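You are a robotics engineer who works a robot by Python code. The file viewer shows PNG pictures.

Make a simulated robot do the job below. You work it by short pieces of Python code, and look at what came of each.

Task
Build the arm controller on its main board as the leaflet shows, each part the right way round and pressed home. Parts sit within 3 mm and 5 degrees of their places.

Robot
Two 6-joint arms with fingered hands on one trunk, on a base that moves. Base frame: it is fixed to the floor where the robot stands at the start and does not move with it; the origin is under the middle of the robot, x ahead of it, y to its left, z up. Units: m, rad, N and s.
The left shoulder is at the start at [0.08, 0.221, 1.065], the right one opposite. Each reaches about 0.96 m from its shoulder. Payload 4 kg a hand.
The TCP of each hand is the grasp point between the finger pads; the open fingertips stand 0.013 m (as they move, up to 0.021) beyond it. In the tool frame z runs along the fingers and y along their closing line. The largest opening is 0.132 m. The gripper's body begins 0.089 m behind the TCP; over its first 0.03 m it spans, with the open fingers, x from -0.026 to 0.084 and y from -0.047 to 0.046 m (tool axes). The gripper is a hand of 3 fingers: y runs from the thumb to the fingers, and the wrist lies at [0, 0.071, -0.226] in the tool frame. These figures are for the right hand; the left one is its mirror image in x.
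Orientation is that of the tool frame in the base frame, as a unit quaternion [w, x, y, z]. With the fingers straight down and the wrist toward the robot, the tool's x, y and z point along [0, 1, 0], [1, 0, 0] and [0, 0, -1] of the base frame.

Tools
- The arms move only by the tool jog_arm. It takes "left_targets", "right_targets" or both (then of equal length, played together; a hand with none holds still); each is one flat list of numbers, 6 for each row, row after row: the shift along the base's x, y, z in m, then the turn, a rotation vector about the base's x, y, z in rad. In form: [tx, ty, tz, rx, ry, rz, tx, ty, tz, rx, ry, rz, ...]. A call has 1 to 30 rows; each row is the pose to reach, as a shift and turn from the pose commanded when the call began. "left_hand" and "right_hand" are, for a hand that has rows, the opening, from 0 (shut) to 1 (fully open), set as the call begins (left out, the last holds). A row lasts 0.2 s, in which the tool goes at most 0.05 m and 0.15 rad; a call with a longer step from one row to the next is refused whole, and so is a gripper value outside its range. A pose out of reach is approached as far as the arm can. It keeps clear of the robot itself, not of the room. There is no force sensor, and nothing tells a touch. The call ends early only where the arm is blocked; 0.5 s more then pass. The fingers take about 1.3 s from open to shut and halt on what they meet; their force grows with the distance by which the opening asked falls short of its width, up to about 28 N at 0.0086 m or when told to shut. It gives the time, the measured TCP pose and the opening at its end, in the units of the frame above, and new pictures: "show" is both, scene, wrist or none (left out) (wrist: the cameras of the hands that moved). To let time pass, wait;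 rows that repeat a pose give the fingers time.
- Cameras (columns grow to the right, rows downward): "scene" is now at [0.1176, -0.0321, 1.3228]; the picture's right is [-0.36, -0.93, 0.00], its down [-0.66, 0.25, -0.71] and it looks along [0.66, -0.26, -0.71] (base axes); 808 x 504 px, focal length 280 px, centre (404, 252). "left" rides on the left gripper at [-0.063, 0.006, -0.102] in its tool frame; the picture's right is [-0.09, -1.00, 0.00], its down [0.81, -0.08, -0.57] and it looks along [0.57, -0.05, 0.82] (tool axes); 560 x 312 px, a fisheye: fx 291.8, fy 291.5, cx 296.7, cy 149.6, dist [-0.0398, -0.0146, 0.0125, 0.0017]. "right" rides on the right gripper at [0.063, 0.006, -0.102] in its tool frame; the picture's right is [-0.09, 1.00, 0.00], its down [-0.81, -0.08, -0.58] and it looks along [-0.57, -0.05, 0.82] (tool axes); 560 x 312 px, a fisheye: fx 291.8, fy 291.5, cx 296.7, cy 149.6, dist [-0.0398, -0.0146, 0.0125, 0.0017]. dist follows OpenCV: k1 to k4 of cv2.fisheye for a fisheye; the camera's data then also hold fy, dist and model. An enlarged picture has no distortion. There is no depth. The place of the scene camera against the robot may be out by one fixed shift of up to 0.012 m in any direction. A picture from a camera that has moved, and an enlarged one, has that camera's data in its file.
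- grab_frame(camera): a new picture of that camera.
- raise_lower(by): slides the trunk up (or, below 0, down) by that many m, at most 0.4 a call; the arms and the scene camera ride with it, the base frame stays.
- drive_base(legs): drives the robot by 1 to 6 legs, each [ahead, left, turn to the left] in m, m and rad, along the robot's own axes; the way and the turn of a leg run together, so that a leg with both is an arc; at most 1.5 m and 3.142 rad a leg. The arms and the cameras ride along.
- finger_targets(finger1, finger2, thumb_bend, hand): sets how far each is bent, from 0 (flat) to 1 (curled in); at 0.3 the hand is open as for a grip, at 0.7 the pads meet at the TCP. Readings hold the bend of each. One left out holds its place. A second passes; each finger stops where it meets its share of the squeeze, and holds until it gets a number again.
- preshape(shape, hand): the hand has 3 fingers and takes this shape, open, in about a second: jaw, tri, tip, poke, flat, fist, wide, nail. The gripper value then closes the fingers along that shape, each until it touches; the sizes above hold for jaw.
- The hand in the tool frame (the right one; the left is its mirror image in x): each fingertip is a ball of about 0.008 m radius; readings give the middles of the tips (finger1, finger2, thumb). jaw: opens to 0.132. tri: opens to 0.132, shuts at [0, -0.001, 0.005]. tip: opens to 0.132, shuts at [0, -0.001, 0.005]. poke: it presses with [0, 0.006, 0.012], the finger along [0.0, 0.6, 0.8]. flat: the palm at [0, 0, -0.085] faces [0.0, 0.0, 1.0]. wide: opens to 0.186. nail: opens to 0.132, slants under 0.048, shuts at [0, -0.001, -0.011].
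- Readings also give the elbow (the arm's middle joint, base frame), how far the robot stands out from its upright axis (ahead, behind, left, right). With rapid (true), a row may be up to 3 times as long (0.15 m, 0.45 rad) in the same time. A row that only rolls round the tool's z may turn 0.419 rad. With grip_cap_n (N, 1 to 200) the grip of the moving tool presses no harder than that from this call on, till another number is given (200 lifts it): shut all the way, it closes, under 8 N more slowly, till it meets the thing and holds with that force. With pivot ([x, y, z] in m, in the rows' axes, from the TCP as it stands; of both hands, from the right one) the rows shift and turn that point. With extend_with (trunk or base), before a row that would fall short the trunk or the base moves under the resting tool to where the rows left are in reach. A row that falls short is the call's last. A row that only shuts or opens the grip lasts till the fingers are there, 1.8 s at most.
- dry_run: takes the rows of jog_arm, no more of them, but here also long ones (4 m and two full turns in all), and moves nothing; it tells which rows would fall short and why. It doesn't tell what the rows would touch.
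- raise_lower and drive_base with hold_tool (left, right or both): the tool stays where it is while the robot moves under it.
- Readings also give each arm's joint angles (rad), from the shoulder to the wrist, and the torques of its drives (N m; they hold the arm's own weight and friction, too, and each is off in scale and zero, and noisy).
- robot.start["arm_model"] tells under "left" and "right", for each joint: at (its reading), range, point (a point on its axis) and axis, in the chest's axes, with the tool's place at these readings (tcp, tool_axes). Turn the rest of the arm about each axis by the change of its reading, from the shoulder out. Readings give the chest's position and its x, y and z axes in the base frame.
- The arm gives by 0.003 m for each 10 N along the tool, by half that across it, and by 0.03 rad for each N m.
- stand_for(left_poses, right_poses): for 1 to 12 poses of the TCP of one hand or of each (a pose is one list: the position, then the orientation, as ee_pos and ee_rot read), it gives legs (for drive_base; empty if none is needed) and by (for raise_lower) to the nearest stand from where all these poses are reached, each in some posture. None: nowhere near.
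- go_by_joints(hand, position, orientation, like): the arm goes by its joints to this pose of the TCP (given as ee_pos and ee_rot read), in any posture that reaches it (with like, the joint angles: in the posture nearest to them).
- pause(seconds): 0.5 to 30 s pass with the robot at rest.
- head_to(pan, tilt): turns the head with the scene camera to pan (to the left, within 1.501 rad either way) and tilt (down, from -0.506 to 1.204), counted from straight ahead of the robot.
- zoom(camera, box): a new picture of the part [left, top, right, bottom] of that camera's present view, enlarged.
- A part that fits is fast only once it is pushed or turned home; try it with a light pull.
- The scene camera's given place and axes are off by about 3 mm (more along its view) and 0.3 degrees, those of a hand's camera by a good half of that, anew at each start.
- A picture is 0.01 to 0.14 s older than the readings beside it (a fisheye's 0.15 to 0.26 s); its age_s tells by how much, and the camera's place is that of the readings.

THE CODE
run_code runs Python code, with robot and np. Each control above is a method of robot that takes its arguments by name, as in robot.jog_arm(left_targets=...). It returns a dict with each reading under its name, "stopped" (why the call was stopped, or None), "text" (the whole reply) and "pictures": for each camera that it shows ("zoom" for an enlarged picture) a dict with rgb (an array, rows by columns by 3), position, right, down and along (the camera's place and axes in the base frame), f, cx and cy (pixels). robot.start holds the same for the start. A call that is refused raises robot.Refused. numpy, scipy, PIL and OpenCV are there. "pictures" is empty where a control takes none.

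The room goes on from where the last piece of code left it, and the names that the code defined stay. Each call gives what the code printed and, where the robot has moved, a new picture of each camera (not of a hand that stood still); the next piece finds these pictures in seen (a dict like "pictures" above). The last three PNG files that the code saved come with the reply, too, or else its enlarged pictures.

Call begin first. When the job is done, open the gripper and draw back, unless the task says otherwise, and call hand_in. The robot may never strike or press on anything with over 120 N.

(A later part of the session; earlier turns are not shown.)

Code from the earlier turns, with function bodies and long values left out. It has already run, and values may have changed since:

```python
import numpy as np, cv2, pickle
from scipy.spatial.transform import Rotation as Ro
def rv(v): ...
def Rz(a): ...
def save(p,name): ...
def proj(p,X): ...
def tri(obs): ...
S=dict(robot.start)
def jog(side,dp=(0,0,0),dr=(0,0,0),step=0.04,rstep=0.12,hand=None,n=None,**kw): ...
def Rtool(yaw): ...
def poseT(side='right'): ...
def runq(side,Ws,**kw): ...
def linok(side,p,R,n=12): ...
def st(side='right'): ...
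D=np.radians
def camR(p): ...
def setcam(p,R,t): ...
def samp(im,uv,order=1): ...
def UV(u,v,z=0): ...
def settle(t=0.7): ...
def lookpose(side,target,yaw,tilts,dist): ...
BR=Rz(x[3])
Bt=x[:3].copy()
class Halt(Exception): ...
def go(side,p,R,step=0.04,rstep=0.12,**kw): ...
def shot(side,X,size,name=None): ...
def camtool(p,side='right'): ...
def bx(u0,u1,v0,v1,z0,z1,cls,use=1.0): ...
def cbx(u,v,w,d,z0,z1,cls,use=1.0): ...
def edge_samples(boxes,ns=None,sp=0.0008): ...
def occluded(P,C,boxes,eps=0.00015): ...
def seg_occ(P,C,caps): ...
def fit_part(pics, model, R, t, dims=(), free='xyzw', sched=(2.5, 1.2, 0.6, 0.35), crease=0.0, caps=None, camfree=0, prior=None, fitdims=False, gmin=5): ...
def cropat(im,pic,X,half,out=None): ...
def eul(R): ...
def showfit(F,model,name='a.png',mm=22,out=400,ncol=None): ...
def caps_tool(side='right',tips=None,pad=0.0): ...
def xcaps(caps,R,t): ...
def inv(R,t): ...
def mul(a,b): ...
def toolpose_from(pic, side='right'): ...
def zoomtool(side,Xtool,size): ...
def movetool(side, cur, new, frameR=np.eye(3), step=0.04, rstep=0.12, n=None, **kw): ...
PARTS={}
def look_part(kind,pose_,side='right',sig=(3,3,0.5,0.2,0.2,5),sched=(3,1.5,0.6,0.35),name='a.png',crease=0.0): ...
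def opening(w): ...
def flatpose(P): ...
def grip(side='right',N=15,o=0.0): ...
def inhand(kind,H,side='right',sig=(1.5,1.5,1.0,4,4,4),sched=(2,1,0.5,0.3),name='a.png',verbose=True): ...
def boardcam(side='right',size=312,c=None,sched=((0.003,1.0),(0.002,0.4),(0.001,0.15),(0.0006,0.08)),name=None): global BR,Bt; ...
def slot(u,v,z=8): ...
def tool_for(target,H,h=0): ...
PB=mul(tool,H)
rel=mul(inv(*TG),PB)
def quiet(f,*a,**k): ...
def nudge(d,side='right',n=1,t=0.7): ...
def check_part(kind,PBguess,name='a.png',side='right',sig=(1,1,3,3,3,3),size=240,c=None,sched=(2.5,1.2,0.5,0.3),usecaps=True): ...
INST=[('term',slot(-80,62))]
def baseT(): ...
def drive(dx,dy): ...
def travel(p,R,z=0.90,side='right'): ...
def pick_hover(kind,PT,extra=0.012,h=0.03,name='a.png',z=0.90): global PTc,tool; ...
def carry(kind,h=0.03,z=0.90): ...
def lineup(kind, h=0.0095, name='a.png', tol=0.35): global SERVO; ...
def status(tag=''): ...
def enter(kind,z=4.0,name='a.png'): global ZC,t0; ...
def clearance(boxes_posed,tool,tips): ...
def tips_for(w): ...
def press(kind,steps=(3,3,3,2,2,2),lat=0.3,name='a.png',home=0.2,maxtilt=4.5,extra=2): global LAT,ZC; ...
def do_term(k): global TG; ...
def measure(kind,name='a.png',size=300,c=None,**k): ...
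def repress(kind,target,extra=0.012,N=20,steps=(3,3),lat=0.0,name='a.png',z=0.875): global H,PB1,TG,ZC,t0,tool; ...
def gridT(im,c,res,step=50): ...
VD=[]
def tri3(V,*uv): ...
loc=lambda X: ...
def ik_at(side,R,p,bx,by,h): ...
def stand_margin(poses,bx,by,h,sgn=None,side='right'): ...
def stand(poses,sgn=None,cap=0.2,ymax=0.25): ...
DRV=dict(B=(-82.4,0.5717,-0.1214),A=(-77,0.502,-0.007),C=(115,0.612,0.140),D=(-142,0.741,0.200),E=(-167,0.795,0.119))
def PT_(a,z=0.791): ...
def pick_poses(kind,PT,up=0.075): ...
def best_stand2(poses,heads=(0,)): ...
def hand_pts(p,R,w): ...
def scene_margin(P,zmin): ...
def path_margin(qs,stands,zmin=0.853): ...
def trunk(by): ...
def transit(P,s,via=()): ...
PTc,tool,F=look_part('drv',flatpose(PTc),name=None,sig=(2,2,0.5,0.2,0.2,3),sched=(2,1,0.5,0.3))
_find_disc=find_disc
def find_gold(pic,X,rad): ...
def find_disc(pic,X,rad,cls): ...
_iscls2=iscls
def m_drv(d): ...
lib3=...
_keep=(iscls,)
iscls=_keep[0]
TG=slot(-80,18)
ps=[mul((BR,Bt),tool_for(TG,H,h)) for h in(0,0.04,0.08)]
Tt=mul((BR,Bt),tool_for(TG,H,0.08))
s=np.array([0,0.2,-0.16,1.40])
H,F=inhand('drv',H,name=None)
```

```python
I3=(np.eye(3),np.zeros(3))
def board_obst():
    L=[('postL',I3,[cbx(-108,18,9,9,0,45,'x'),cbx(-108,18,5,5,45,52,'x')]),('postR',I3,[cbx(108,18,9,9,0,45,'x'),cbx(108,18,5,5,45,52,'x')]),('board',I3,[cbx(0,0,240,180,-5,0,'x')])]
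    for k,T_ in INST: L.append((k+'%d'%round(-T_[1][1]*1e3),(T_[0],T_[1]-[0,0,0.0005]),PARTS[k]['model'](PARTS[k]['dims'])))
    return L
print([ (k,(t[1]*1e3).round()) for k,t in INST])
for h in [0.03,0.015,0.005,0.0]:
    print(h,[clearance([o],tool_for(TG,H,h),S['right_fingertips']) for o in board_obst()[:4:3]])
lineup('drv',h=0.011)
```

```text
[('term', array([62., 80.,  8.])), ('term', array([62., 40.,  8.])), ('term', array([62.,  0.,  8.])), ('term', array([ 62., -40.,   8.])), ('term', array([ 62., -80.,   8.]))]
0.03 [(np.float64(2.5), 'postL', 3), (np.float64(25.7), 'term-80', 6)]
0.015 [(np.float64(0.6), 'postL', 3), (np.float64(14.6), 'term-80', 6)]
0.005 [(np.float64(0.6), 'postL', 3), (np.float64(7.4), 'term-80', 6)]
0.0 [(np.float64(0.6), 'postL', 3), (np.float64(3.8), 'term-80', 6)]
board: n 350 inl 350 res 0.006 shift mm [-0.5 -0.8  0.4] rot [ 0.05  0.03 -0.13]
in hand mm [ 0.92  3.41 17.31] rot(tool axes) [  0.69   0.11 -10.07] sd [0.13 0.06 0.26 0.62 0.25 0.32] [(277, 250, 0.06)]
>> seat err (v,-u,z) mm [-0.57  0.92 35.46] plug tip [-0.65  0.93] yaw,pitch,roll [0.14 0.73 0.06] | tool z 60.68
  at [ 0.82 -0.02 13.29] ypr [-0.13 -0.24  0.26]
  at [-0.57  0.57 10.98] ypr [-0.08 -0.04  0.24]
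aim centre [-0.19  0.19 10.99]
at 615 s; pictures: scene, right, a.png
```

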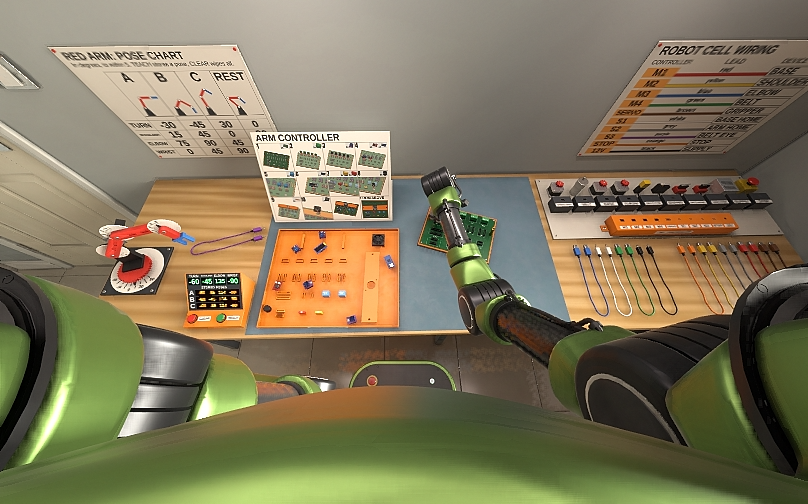

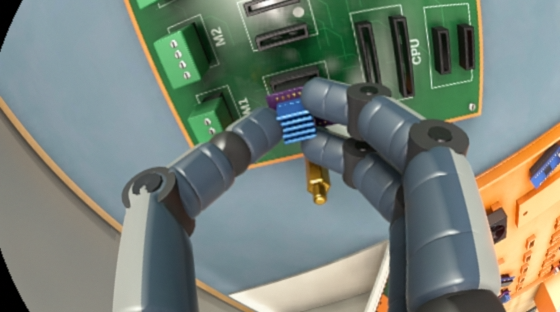

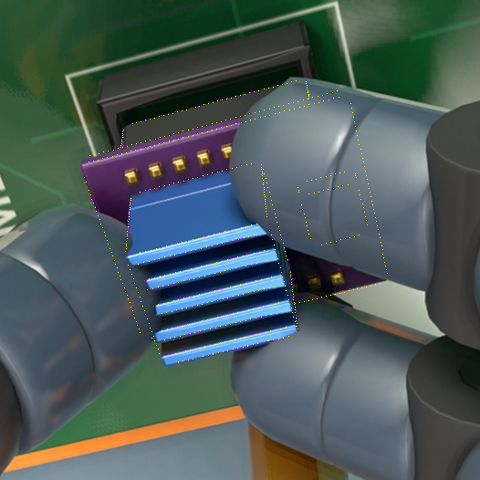

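```python
enter('drv',z=6.0,name='b.png')
nudge((0,0,-3),n=2); ZC-=3; quiet(measure,'drv'); status('cmd %.1f'%ZC); print(S['right_fingertips'])
```

```text
enter seat [0.29 0.03 5.72] ypr [ 0.1 -0.2  1.4] tool [22.1 79.9 30.9] H [ 0.6  3.4 17.3] F [ 1.3  0.3 -0.7]
cmd 3.0 seat [ 0.09 -0.14  2.81] ypr [0.3 0.3 2.3] tool [22.  79.6 27.6] H [ 0.5  3.6 16.9] F [-0.5  1.4  1.3]
[[0.012, 0.0114, 0.0052], [-0.0126, 0.0086, 0.0051], [0.0004, -0.0129, 0.0043]]
at 618 s; pictures: scene, right, a.png
```

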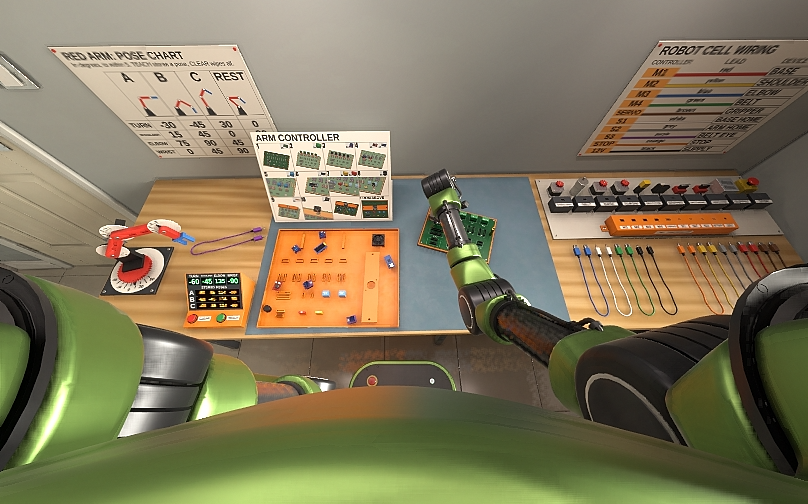

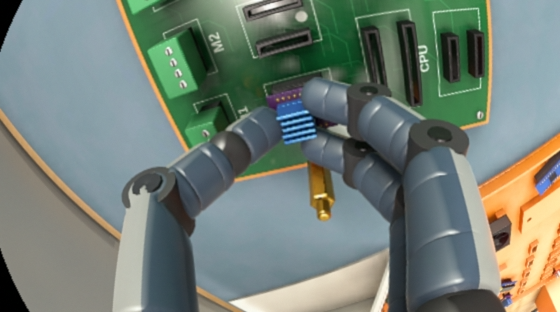

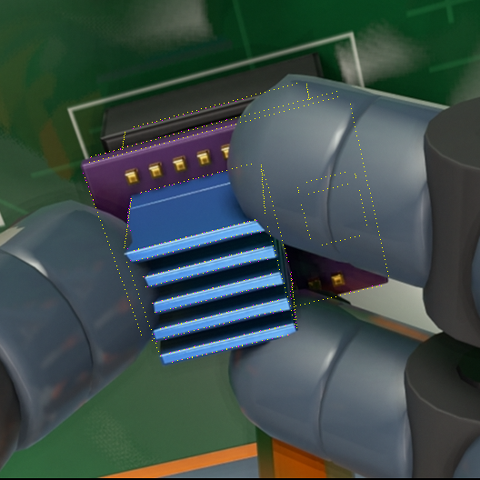

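```python
NOPLUG=False
def wrapmodel(m):
    def f(d): return [(a,b,c,(0 if (NOPLUG and b[2]<=1e-6) else u)) for a,b,c,u in m(d)]
    f.discs=getattr(m,'discs',[]); return f
PARTS['drv']['model']=wrapmodel(m_drv); NOPLUG=True
ok=press('drv',steps=(2.5,2.5,2.5,2.5),lat=0.25,home=-0.1,extra=0); print(ok,S['right_fingertips'])
```

```text
cmd 0.5 seat [0.13 0.38 2.3 ] ypr [0.1 0.5 0.7] tool [21.9 80.3 27.1] H [ 0.6  3.5 16.9] F [-0.   0.3  3.8]
cmd -2.0 seat [0.11 0.34 2.39] ypr [0.1 0.5 0.6] tool [21.8 80.3 27. ] H [ 0.7  3.4 16.6] F [-0.7  0.4  6.3]
cmd -4.5 seat [0.11 0.33 2.17] ypr [0.2 0.2 0.3] tool [21.7 80.4 26.7] H [ 0.7  3.2 16.6] F [-1.  -0.6  9.7]
cmd -7.0 seat [0.28 0.41 2.04] ypr [-0.4 -0.7  0.3] tool [21.3 80.5 26.5] H [ 0.7  2.8 16.5] F [-0.7 -0.5 11.4]
False [[0.0114, 0.0115, 0.005], [-0.0113, 0.0086, 0.0052], [0.0007, -0.0139, 0.0045]]
at 624 s; pictures: scene, a.png
```

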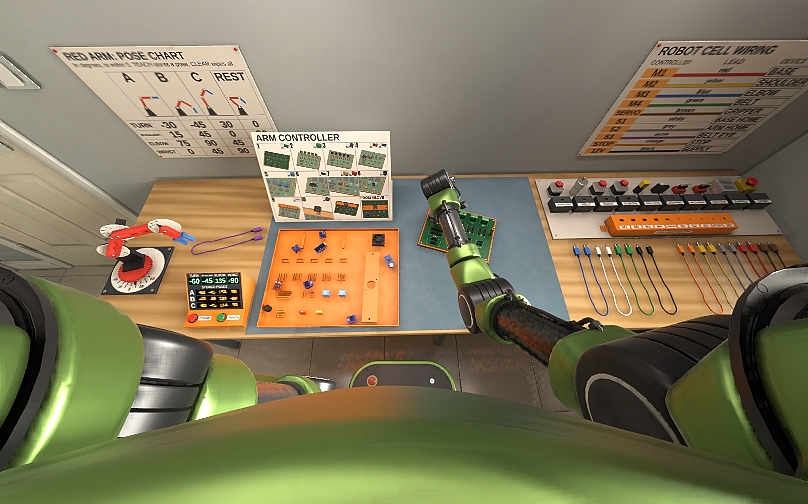

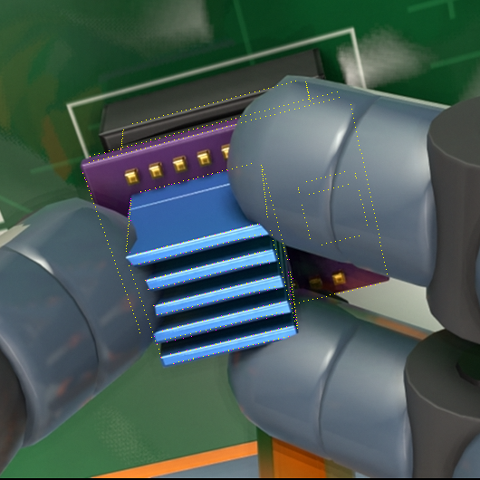

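```python
def press(kind,steps=(3,3,3,2,2,2),lat=0.2,name='a.png',home=0.2,maxtilt=4.5,extra=2,cont=False,maxoff=0.0012):
    global ZC,LAT
    if not cont: LAT=np.zeros(3)
    wy=tool[0][:,1]*[1,1,0]; seated=False; steps=list(steps)
    while steps:
        d=steps.pop(0)
        over=max(0,rel[1][2]*1e3-ZC+d); newlat=wy*lat*over
        nudge(newlat-LAT+[0,0,-d],n=2); LAT=newlat; ZC-=d; quiet(measure,kind,name); status('cmd %.1f'%ZC); e=eul(rel[0])
        if seated: return True
        if np.abs(e[1:]).max()>maxtilt or np.abs(rel[1][:2]).max()>maxoff: raise Halt('tilt or offset')
        if rel[1][2]*1e3<home:
            seated=True; steps=[extra]
            if not extra: return True
    return False
ok=press('drv',steps=(2.5,2.5,2.5,2.5),lat=0.18,home=0.6,extra=1.5,cont=True); print(ok,S['right_fingertips'])
```

```text
cmd -9.5 seat [0.24 0.41 2.04] ypr [-0.2 -0.5  0.3] tool [21.3 80.6 26.1] H [ 0.7  2.7 16.1] F [-2.6 -3.6 14.7]
cmd -12.0 seat [0.37 0.51 1.89] ypr [-0.8 -1.3  0.4] tool [20.9 80.7 25.8] H [ 0.6  2.3 15.9] F [-1.  -3.8 17.6]
cmd -14.5 seat [0.32 0.47 2.  ] ypr [-0.7 -1.3  0.3] tool [20.4 80.8 25.3] H [ 0.7  1.9 15.4] F [-2.4 -3.9 21.8]
cmd -17.0 seat [0.22 0.39 2.2 ] ypr [-0.4 -0.7  0.3] tool [20.  80.8 25. ] H [ 0.8  1.5 14.8] F [-2.2 -5.  23.8]
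False [[0.0125, 0.01, 0.0035], [-0.0121, 0.0068, 0.0031], [0.0003, -0.0152, 0.0041]]
at 629 s; pictures: scene, left, a.png
```

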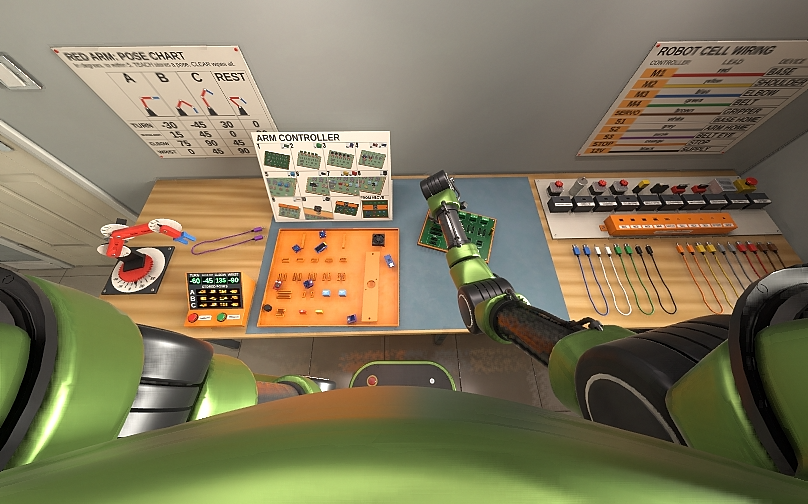

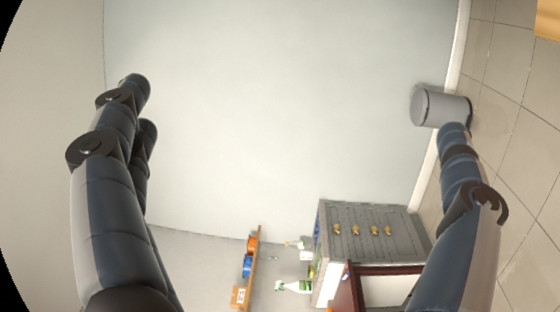

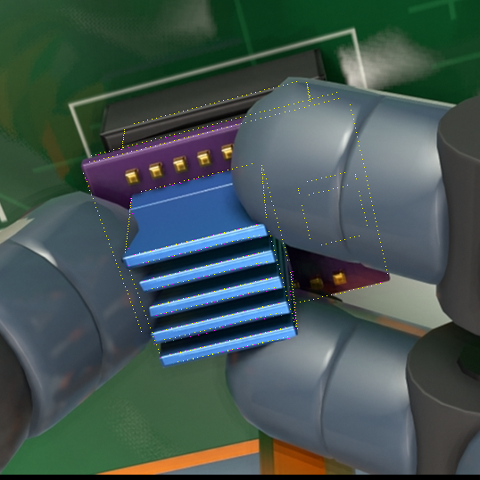

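```python
nudge(-LAT+[0,0,2.0-ZC-1.0],n=4); ZC=1.0; LAT=np.zeros(3); quiet(measure,'drv',None); status('unloaded')
for i in range(3):
    nudge((0,0,1.5)); ZC+=1.5; quiet(measure,'drv'); status('pull %.1f'%ZC)
```

```text
unloaded seat [0.07 0.25 2.53] ypr [0.2 0.3 0.6] tool [21.6 80.4 26.8] H [ 0.8  3.2 16.3] F [1.7 2.  0.3]
pull 2.5 seat [0.07 0.34 2.24] ypr [0.5 0.7 0.5] tool [21.4 80.3 26.9] H [ 0.6  3.1 16.7] F [ 1.   1.9 -1.2]
pull 4.0 seat [0.08 0.33 2.33] ypr [0.3 0.5 0.5] tool [21.4 80.3 27.1] H [ 0.6  3.  16.8] F [-0.5  1.6 -1.1]
pull 5.5 seat [0.14 0.34 2.26] ypr [0.1 0.2 0.5] tool [21.4 80.2 27.7] H [ 0.5  3.  17.4] F [ 0.3  2.3 -3.6]
at 634 s; pictures: scene, left, a.png
```

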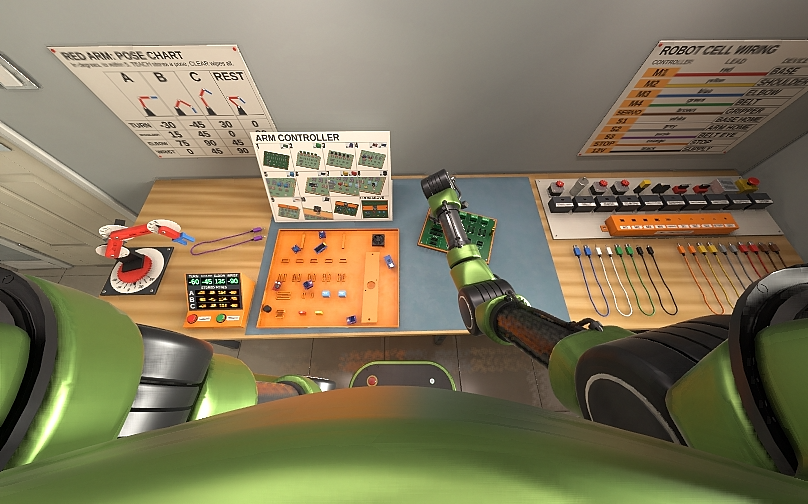

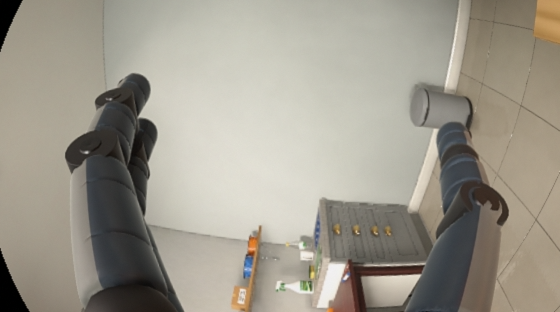

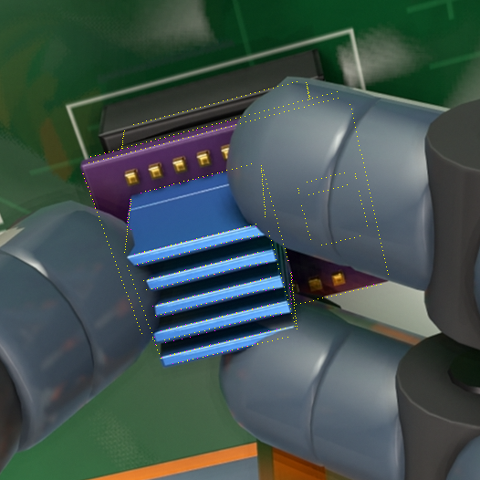

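```python
nudge((0,0,-3.2)); jog('right',hand=opening(0.018)); settle(0.5); nudge((-1,0,8),n=2); nudge((0,0,45),n=3)
jog('right',hand=1.0); settle(); PB1,tool,F=check_part('drv',PB,name=None); INST.append(('drv',slot(-80,18,10.6)))
def sidelook(X,yaw=125,tilt=-38,z=0.868,dist=0.22,size=80,zt=0.90):
    p,R=lookpose('right',BR@X+Bt,yaw,(0,tilt),dist); p[2]=z
    travel(p,R,z=zt); settle(); return shot('right',BR@X+Bt,size)
a=sidelook(UV(-80,18,12)); pb,_=boardcam('right',300,UV(-40,0))
pic=setcam(a,camR(pb),pb['position']); F=fit_part([pic],PARTS['drv']['model'],PB1[0],PB1[1],dims=PARTS['drv']['dims'],free='xyzabw',sched=(1.5,0.8,0.4),prior=(PB1[0],PB1[1],np.array([0.3,0.3,3,3,3,2]))); print((F['t']-TG[1])*1e3,eul(F['R']),F['stat'])
save(cropat(a['rgb'].astype(np.uint8),pic,F['t'],170,800)[::-1,::-1],'a.png')
```

```text
board: n 310 inl 296 res 0.005 shift mm [ 0.3 -0.6  1.1] rot [ 0.06 -0.11 -0.09]
>> seat err [0.11 0.48 1.56] ypr [0.19 0.93 0.34] [(338, 306, 0.065)] sd [0.03 0.1  0.28 0.19 0.44 0.16] | tool [20.77 79.72 79.86]
board: n 646 inl 639 res 0.009 shift mm [ 0.5  0.7 -0.5] rot [ 0.   -0.01 -0.01]
[0.5864 0.5428 2.4035] [0.255  0.6754 0.4607] [(224, 152, 0.116)]
at 647 s; pictures: scene, right, a.png
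```

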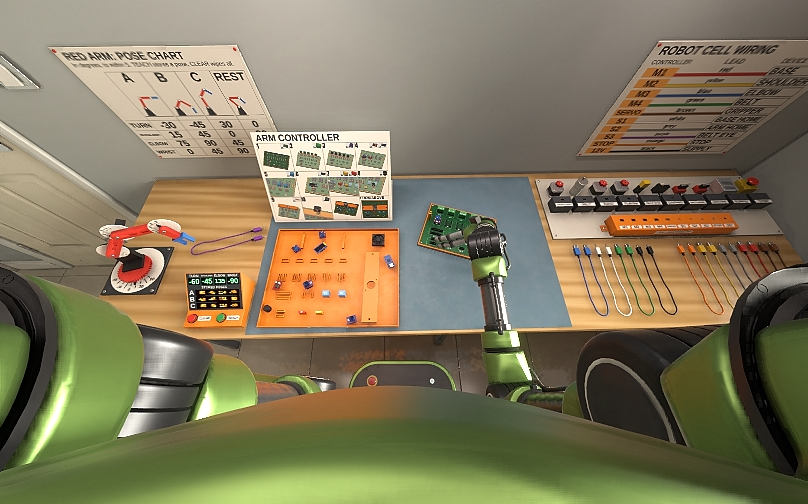

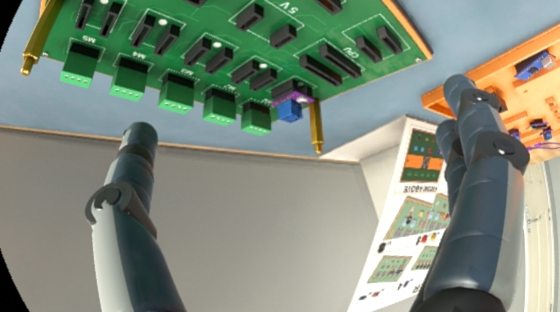

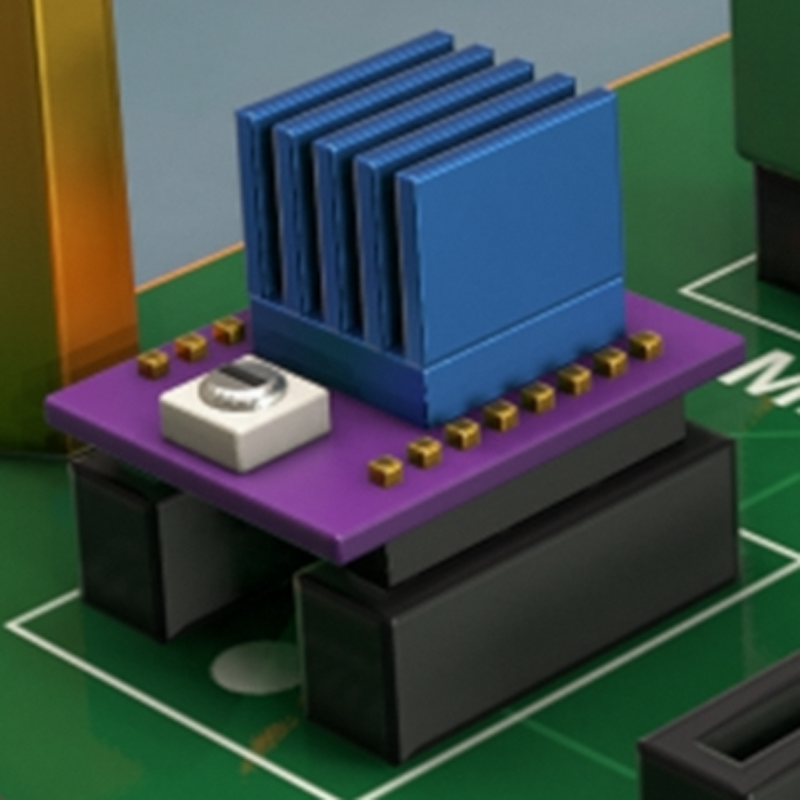

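```python
NOPLUG=False
p,R=poseT(); go('right',[p[0],p[1],0.92],R)
R=Rtool(D(135))@rv([0,D(-25),0]); 
def leafpt(y,s): return np.array([0.86+s*0.5,y,0.785+s*0.866])
X6=leafpt(0.145,0.135)
p,R=lookpose('right',X6,128,(0,-28),0.30); print(p,linok('right',p,R),scene_margin(hand_pts(p,R,0.066),0.85))
go('right',[0.68,-0.15,0.95],R); go('right',p,R); settle()
a=shot('right',X6,95); b=shot('right',leafpt(0.04,0.135),95)
def leafview(pic,y,s,w=0.11,h=0.09,res=0.00012):
    uu,vv=np.meshgrid((np.arange(int(w/res))-w/res/2)*res,-(np.arange(int(h/res))-h/res/2)*res)
    X=np.stack([0.86+(s+vv)*0.5,y-uu,0.785+(s+vv)*0.866],-1); m=proj(pic,X).astype(np.float32)
    return cv2.remap(pic['rgb'].astype(np.uint8),m[...,0],m[...,1],cv2.INTER_CUBIC)
L6=leafview(a,0.145,0.135); L7=leafview(b,0.04,0.135); save(L6,'a.png'); save(L7,'b.png')
```

```text
[0.7927 0.0521 0.9774] 0.46255820436689166 0.10091320087185784
at 653 s; pictures: scene, right, a.png, b.png
```

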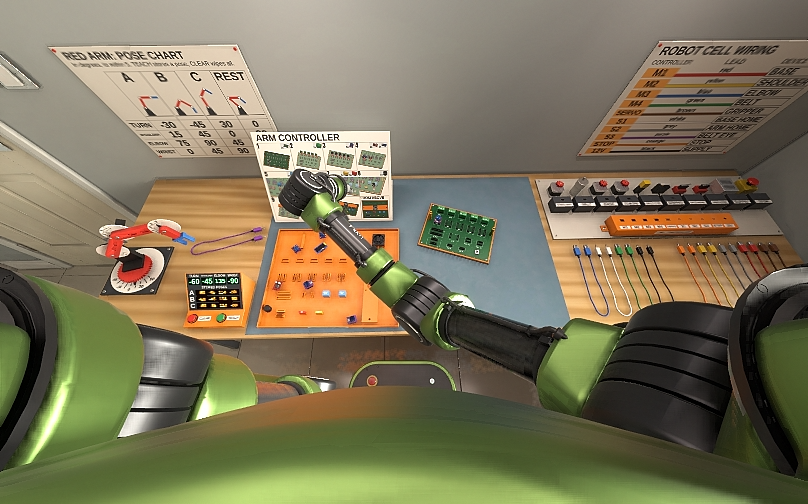

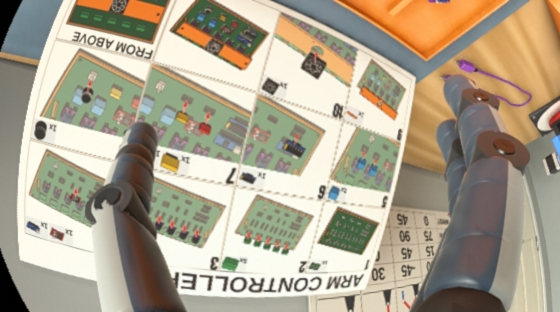

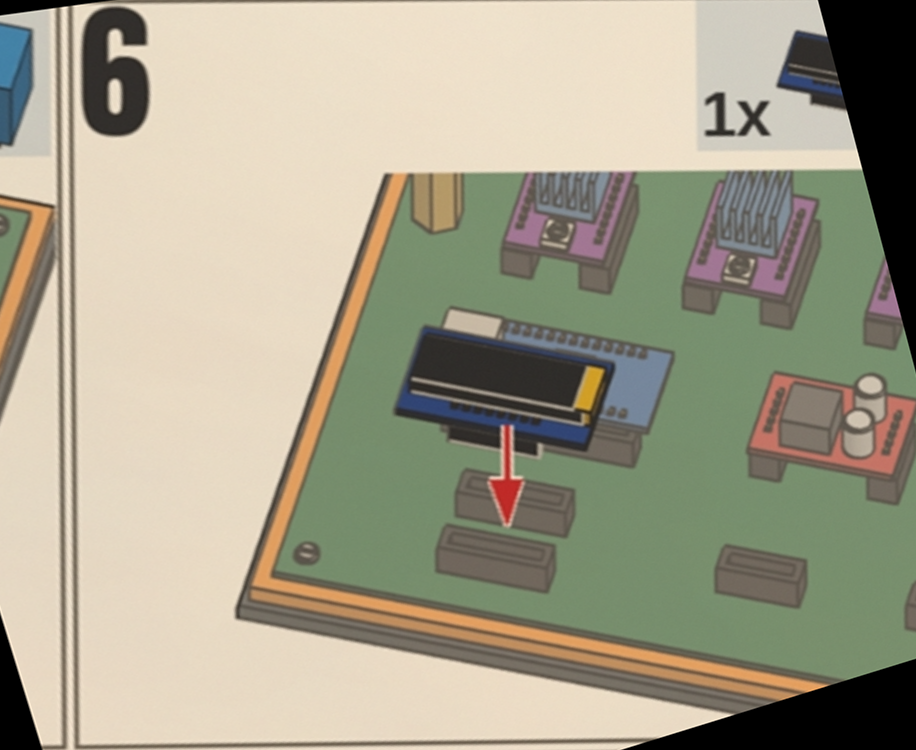

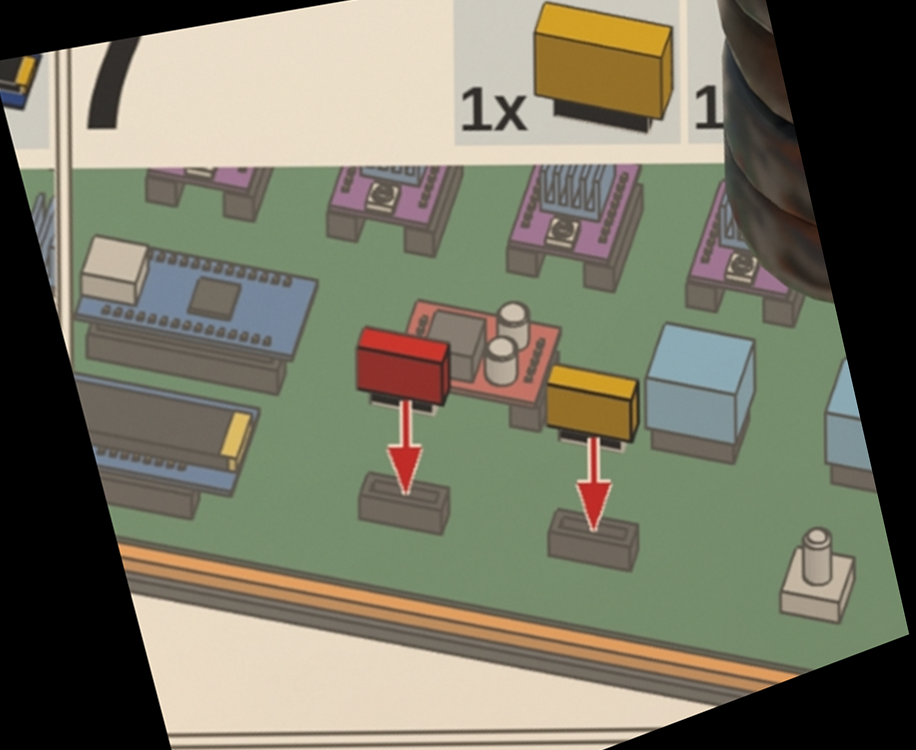

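```python
def goto_pick(kind,PT,extra=0.008,sgn=None,up=0.085,name='a.png',via=(),cap=0.22):
    jog('right',hand=opening(PARTS[kind]['width']+extra),grip_cap_n=200)
    p,R=poseT()
    if p[2]<0.895: go('right',[p[0],p[1],0.90],R,step=0.025)
    ps=pick_poses(kind,PT,up=up); s=stand(ps,sgn,cap=cap); print('stand',s)
    transit(ps[-1],s[1:],via)
    return pick_hover(kind,PT,extra=extra,z=min(0.88,ps[-1][1][2]-0.005),name=name)
def pick_down(kind,name='a.png',tol=0.0007):
    global PTc,tool
    P=PARTS[kind]; G=mul(flatpose(PTc),P['G']); hi=G[1]+[0,0,P.get('pre',0.014)]
    movetool('right',tool,(G[0],hi),step=0.015); settle()
    PTc,tool,F=look_part(kind,flatpose(PTc),name=None,sig=(2,2,0.4,0.2,0.2,3),sched=(2,1,0.5,0.3))
    G=mul(flatpose(PTc),P['G']); movetool('right',tool,G,step=0.006); settle()
    PTc,tool,F=look_part(kind,flatpose(PTc),name=name,sig=(2,2,0.4,0.2,0.2,3),sched=(2,1,0.5,0.3))
    G=mul(flatpose(PTc),P['G'])
    if np.linalg.norm((G[1]-tool[1])*[1,1,0.7])>tol:
        movetool('right',tool,(tool[0],G[1])); settle(); PTc,tool,F=look_part(kind,flatpose(PTc),name=name,sig=(2,2,0.4,0.2,0.2,3),sched=(2,1,0.5,0.3))
    return F
go('right',[0.68,-0.05,0.93],Rtool(D(150)))
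F=goto_pick('drv',PT_(DRV['A'],0.7926))
```

```text
stand [0.2339 0.08   0.04   1.55  ]
{'arm first': np.float64(0.011766310959551052), 'drive first': np.float64(0.011766310959551052)}
base [0.0793 0.0401 0.002 ]
right T [ 0.5065 -0.0086  0.8915] yaw 102.82 tilt 0.16 q [-0.627, 0.082, 0.0, 1.424, -0.649, -1.775, -1.215] w 0.0224 t 664.6
part T [ 0.5038 -0.0084  0.7925] [-85.5025  -0.0094   0.0279] [(344, 51, 0.121)] | tool-grasp in part frame mm [-0.04 -1.95 30.14] deg [8.7  0.01 0.13]
at 667 s; pictures: scene, right, left, a.png
```

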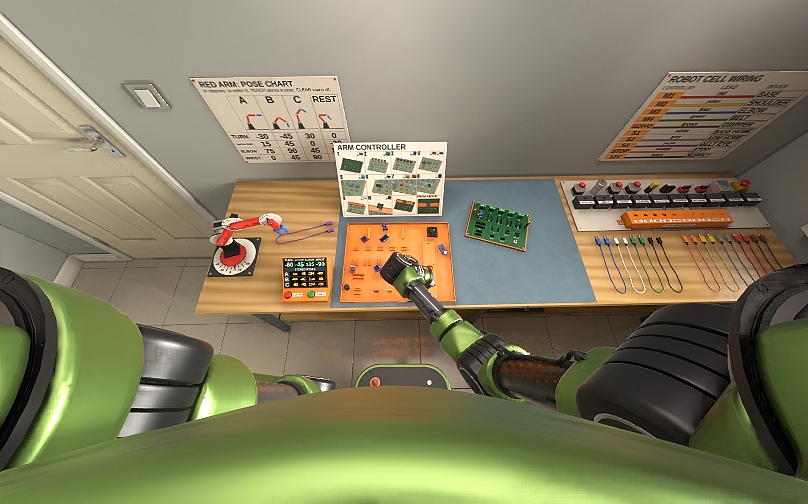

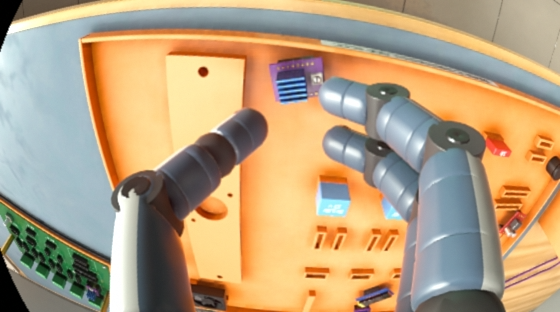

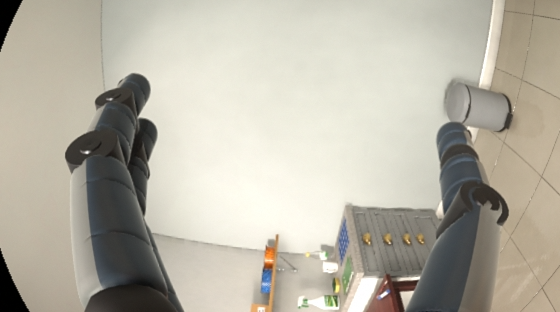

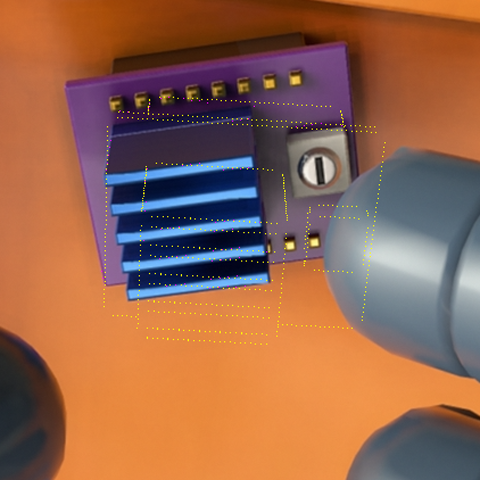

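```python
def coarse(pic,boxes,R,t,rng=0.008,yr=10,caps=()):
    im=cv2.GaussianBlur(np.sqrt(pic['rgb'].astype(np.float32))*12,(0,0),1.0)
    g=np.sqrt((cv2.Sobel(im,cv2.CV_32F,1,0)**2+cv2.Sobel(im,cv2.CV_32F,0,1)**2).sum(-1)); g=cv2.GaussianBlur(np.minimum(g,120),(0,0),4)
    rgb=cv2.GaussianBlur(pic['rgb'].astype(np.float32),(0,0),1.5); cm={}
    P,T,N1,N2,B,ns=edge_samples([(a,b,c,(u if c!='fin' else 0)) for a,b,c,u in boxes]); best=(-9,)
    sh=np.stack(np.meshgrid(np.arange(-rng,rng+1e-6,0.0008),np.arange(-rng,rng+1e-6,0.0008),[0]),-1).reshape(-1,3)
    for yw in np.arange(-yr,yr+0.1,2.5):
        R1=Rz(D(yw))@R; C=R1.T@(pic['position']-t); V=C-P; d1=(N1*V).sum(1); d2=(N2*V).sum(1)
        vis=(d1*d2<0)&~occluded(P,C,boxes)
        if len(caps): vis&=~seg_occ(P@R1.T+t,pic['position'],caps)
        Pin=P-0.0008*np.where((d1>0)[:,None],N2,N1)
        uv=proj(pic,(P[vis]@R1.T+t)[None]+sh[:,None]); ui=proj(pic,(Pin[vis]@R1.T+t)[None]+sh[:,None])
        sc=np.nan_to_num(samp(g,uv,0)); m=np.zeros(sc.shape)
        for bi in np.unique(B[vis]):
            c=boxes[bi][2]
            if c not in cm: cm[c]=iscls(rgb,c).astype(np.float32)
            k=B[vis]==bi; m[:,k]=np.nan_to_num(samp(cm[c],ui[:,k],0))
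        s=(sc*(0.3+m)).mean(1); i=s.argmax()
        if s[i]>best[0]: best=(s[i],R1,t+sh[i])
    return best[1],best[2]
def look_part(kind,pose_,side='right',sig=(3,3,0.5,0.2,0.2,5),sched=None,name='a.png',search=None):
    P=PARTS[kind]; p,R=poseT(side); Xt=R.T@(pose_[1]+pose_[0][:,2]*P['mid']-p)
    pic=zoomtool(side,Xt,P['size']); tool=toolpose_from(pic,side); caps=xcaps(caps_tool(side,pad=0.0008),*tool)
    R0,t0_=coarse(pic,P['model'](P['dims']),pose_[0],pose_[1],0.008 if sched is None else 0.003,10 if sched is None else 5,caps)
    F=fit_part([pic],P['model'],R0,t0_,dims=P['dims'],free='xyzabw',sched=(1.0,0.6,0.4,0.3),caps=[caps],prior=(R0,t0_,np.array(sig)),crease=P.get('crease',0))
    rel=mul(inv(F['R'],F['t']),tool); err=(rel[1]-P['G'][1])*1e3
    print('part T',F['t'],eul(F['R']).round(1),F['stat'],'| tool-grasp mm',err.round(2),'deg',eul(rel[0]@P['G'][0].T).round(1))
    if name or F['stat'][0][1]<0.5*F['stat'][0][0]: showfit(F,P['model'],name or 'a.png',mm=P.get('mm',24),out=480)
    if F['stat'][0][1]<0.4*F['stat'][0][0]: raise Halt('poor fit')
    return (F['R'],F['t']),tool,F
PTc,tool,F=look_part('drv',PT_(DRV['A'],0.7926))
```

```text
part T [ 0.4979 -0.0113  0.7929] [-73.9  -0.   -0.1] [(351, 325, 0.053)] | tool-grasp mm [-1.68  3.79 29.73] deg [-2.9  0.   0.2]
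at 667 s; pictures: a.png
```

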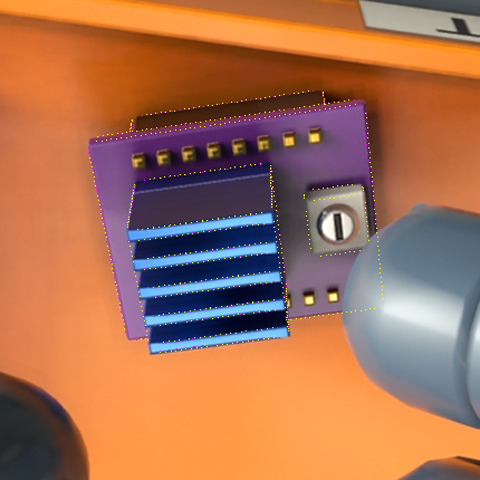

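```python
PARTS['drv']['G']=(Rtool(np.pi),np.array([0.0035,0,0.0127+0.0047]))
def inhand_search(kind,H,name='a.png',yr=15):
    P=PARTS[kind]; raw=zoomtool('right',H[1]+H[0][:,2]*P['mid'],P['size']); pic=camtool(raw); caps=caps_tool(pad=0.0005)
    R0,t0_=coarse(pic,P['model'](P['dims']),H[0],H[1],0.004,yr,caps)
    F=fit_part([pic],P['model'],R0,t0_,dims=P['dims'],free='xyzabw',sched=(1.2,0.8,0.5,0.35,0.3),caps=[caps],prior=(R0,t0_,np.array([2,2,1.0,4,4,4])),crease=P.get('crease',0))
    print('in hand mm',(F['t']*1e3).round(2),'rot',np.degrees(Ro.from_matrix(F['R']@P['G'][0]).as_rotvec()).round(1),F['stat'],S['right_fingertips'])
    if name: showfit(F,P['model'],name,mm=P.get('mm',24),out=480)
    return (F['R'],F['t']),F
def pick_lift(kind,N=20,name='a.png',up=0.03):
    global H
    H=mul(inv(*tool),flatpose(PTc)); quiet(grip,N=N); settle(1.0)
    jog('right',[0,0,0.012],step=0.003); jog('right',[0,0,up],step=0.015); settle(1.0)
    H,F=inhand_search(kind,H,name=name); return F
pick_down('drv',None); F=pick_lift('drv',N=6)
```

```text
part T [ 0.4983 -0.0119  0.7933] [-74.   -0.   -0.1] [(344, 315, 0.06)] | tool-grasp mm [ 0.16  0.29 14.22] deg [-0.2 -0.   0. ]
part T [ 0.4985 -0.0109  0.7935] [-74.    0.1   0. ] [(330, 297, 0.05)] | tool-grasp mm [-0.15  0.39 -0.5 ] deg [ 0.5  0.4 -0. ]
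in hand mm [ 0.1   4.09 16.58] rot [ 1.2 -0.2 -0.6] [(265, 242, 0.057)] [[0.0113, 0.012, 0.0056], [-0.0124, 0.012, 0.0045], [0.0007, -0.0122, 0.0046]]
at 677 s; pictures: scene, right, a.png
```

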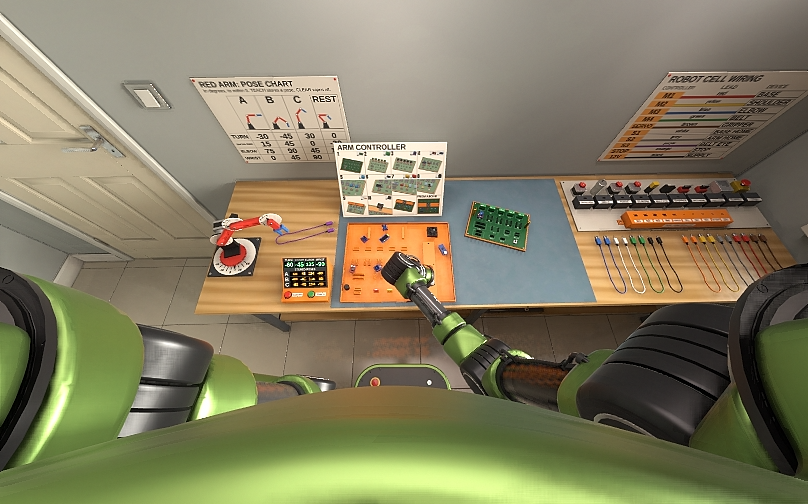

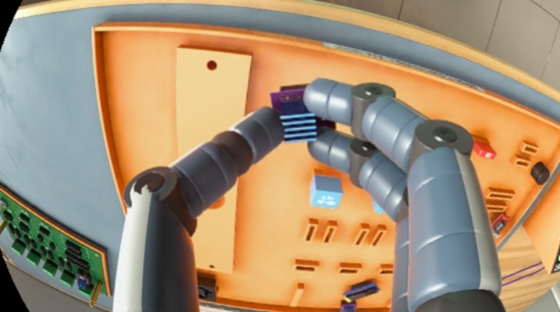

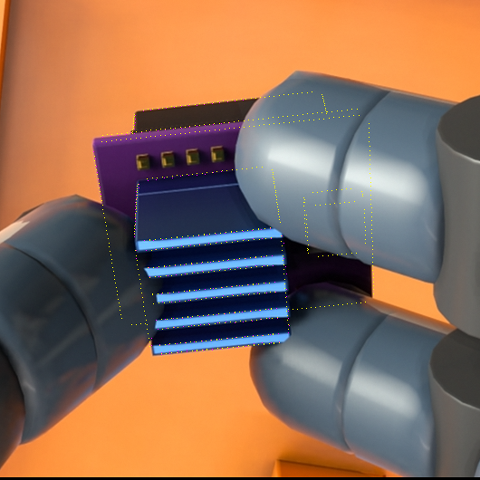

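```python
def goto_place(kind,target,sgn=-1,via=(),h=0.035,cap=0.3,s=None):
    global TG,H,NOPLUG
    TG=target; NOPLUG=False; p,R=poseT()
    if p[2]<0.897: go('right',[p[0],p[1],0.90],R,step=0.025)
    ps=[mul((BR,Bt),tool_for(TG,H,k)) for k in(0,0.04,0.08)]
    if s is None: s=stand(ps,sgn,cap=cap)[1:]
    print('stand',s,'%.2f'%stand_margin(ps,*s)); transit(ps[-1],s,via); settle(); H,F=inhand(kind,H,name=None,verbose=False)
    print('clearance',[clearance(board_obst(),tool_for(TG,H,k),S['right_fingertips']) for k in(0.015,0.005,0)])
    carry(kind,h=h,z=0.8)
def drv_insert(kind='drv',seat=2.2,deep=12):
    global NOPLUG,ZC,LAT
    quiet(lineup,kind,h=0.0115,name=None); print('aim',SERVO.round(2),'ypr',eul(rel[0]).round(1)); enter(kind,z=5.5,name='b.png')
    if np.abs(rel[1][:2]).max()>0.0008 or rel[1][2]>0.0067: raise Halt('not entered')
    NOPLUG=True; press(kind,steps=(3,3,3.5,3.5,3.5),lat=0.15,home=-9,name=None)
    if rel[1][2]*1e3>seat+0.5: raise Halt('not home')
    z=rel[1][2]*1e3; nudge(-LAT+[0,0,z-ZC+3.0],n=4); quiet(measure,kind,None); status('pull')
    if rel[1][2]*1e3>z+0.8: raise Halt('came up')
    nudge((0,0,-4.0))
def drv_release(kind='drv',w=0.018,name='a.png'):
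    global PB1,tool,NOPLUG
    jog('right',hand=opening(w)); settle(0.5); nudge((-1,0,8),n=2); nudge((0,0,30),n=2); jog('right',hand=0.4); settle()
    PB1,tool,F=check_part(kind,PB,name=name); NOPLUG=False
goto_place('drv',slot(80,18)); drv_insert(); drv_release(); INST.append(('drv',slot(80,18,10.6)))
```

```text
stand [ 0.2  -0.24  1.49] 0.32
{'arm first': np.float64(0.015422019172904533), 'drive first': np.float64(0.015422019172904533)}
base [ 0.2026 -0.2399 -0.003 ]
right T [ 0.808  -0.4402  0.8967] yaw 162.15 tilt 0.83 q [-0.087, 0.227, 0.0, 1.428, -0.298, -1.03, -2.669] w 0.0101 t 684.5
clearance [(np.float64(4.4), 'postR', 0), (np.float64(4.4), 'postR', 0), (np.float64(2.4), 'term80', 6)]
aim [ 0.03 -0.07 11.52] ypr [-0.3 -0.9 -0.9]
enter seat [-0.24  0.25  5.57] ypr [-0.1 -0.9 -0.4] tool [ 21.9 -79.7  30.6] H [-0.1  4.3 17. ] F [-0.6  0.7  0.5]
cmd 2.5 seat [-0.21  0.27  2.26] ypr [-0.  -0.9 -0.3] tool [ 21.8 -79.8  27.4] H [-0.2  4.2 17.1] F [-1.  -0.6  1. ]
cmd -0.5 seat [0.14 0.45 1.97] ypr [-0.1  0.2  0.4] tool [ 22.1 -79.9  26.8] H [-0.4  4.1 16.8] F [1.8 0.6 1.5]
cmd -4.0 seat [0.11 0.43 2.09] ypr [-0.   0.3  0.4] tool [ 22.  -79.8  26.6] H [-0.3  4.1 16.4] F [-1.8  0.1  8.4]
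cmd -7.5 seat [0.14 0.45 1.99] ypr [0.  0.1 0.3] tool [ 22.2 -79.8  25.7] H [-0.3  4.2 15.6] F [-1.  -4.1 12.5]
cmd -11.0 seat [0.07 0.41 2.2 ] ypr [0.  0.3 0.4] tool [ 21.9 -79.7  25.2] H [-0.2  4.  15. ] F [-1.7 -4.1 16. ]
pull seat [0.05 0.23 2.56] ypr [0.2 0.5 0.5] tool [ 22.4 -79.9  27.9] H [-0.2  4.5 17.3] F [ 1.7  0.1 -5.7]
board: n 762 inl 751 res 0.017 shift mm [ 0.5 -0.1 -1.4] rot [-0.02  0.02 -0.08]
>> seat err [0.08 0.34 2.21] ypr [-0.03 -0.06  0.56] [(338, 301, 0.056)] sd [0.03 0.09 0.24 0.18 0.39 0.15] | tool [ 20.62 -79.56  64.  ]
at 711 s; pictures: scene, right, left, a.png
```

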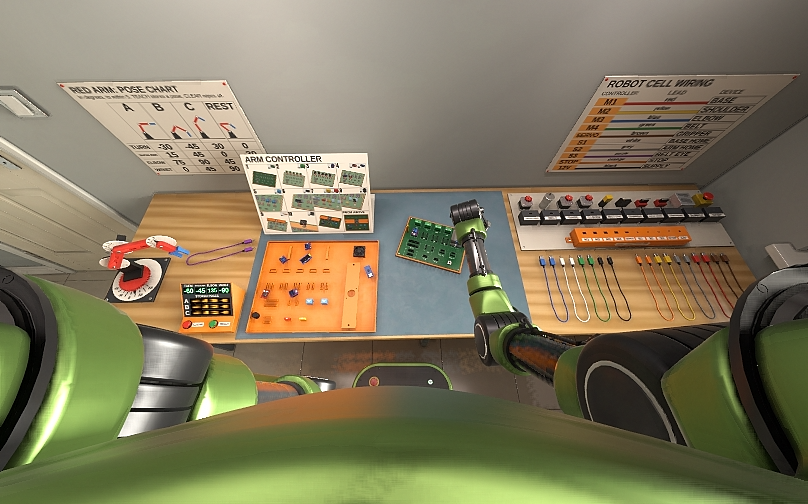

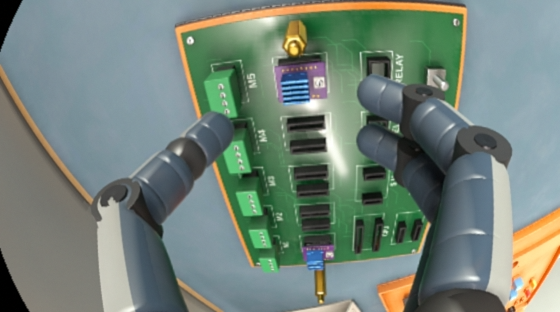

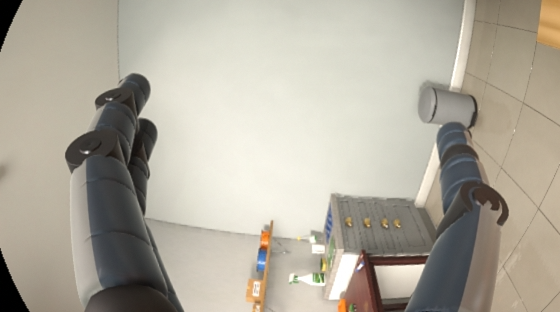

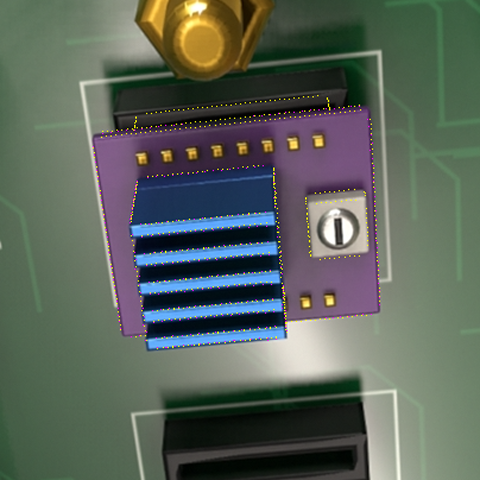

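```python
def transit(P,s,via=()):
    s0=np.r_[baseT()[:2],S['chest position'][2]]; s=np.array(s,float); q0=np.array(S['right_joint angles'])
    qt,m=ik_at('right',P[0],P[1],*s)
    if m<0.03: raise Halt('no ik %s'%m)
    top=max(s0[2],s[2]); a=np.r_[s0[:2],top]; b=np.r_[s[:2],top]; cands=[[]]
    for lift,el,pit in [(0.1,1.9,-1.6),(0.0,2.1,-1.6),(-0.1,1.8,-1.5),(0.2,2.1,-1.6)]:
        for pan in [(q0[0]+qt[0])/2,0.0]:
            cands.append([np.array([pan,lift,0,el,(q0[4]+qt[4])/2,pit,(q0[6]+qt[6])/2])])
            cands.append([np.array([pan,lift,0,el,q0[4],pit,q0[6]]),np.array([pan,lift,0,el,qt[4],pit,qt[6]])])
    best=None
    for v in cands:
        nv=len(v); opts={'arm':path_margin([q0,q0]+v+[qt,qt,qt],[s0,a]+[a]*nv+[a,b,s]),'drive':path_margin([q0,q0,q0]+v+[qt,qt],[s0,a,b]+[b]*nv+[b,s])}
        k=max(opts,key=opts.get)
        if opts[k]>0: best=(k,v,opts[k]); break
    if best is None: raise Halt('path unsafe')
    k,v,mm=best; print('path',k,len(v),'%.3f'%mm)
    if s[2]-s0[2]>0.012: trunk(s[2]-s0[2])
    def dr():
        if np.linalg.norm(s[:2]-s0[:2])>0.015: quiet(drive,*(s[:2]-s0[:2]))
    if k=='drive': dr()
    if not runq('right',v+[qt]): raise Halt('arm stopped')
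    if k=='arm': dr()
    if s0[2]-s[2]>0.012: trunk(s[2]-s0[2])
    if np.abs(np.array(S['right_joint angles'])-qt).max()>0.15: st(); raise Halt('posture differs')
F=goto_pick('drv',PT_((115,0.610,0.138),0.7930),sgn=1)
```

```text
stand [ 0.2501  0.2    -0.12    1.43  ]
path arm 0 0.012
part T [0.6083 0.1375 0.7927] [122.9  -0.    0. ] [(321, 289, 0.045)] | tool-grasp mm [ 1.34 -3.11 30.43] deg [-8.  -0.  -0.1]
at 728 s; pictures: scene, right, left, a.png
```

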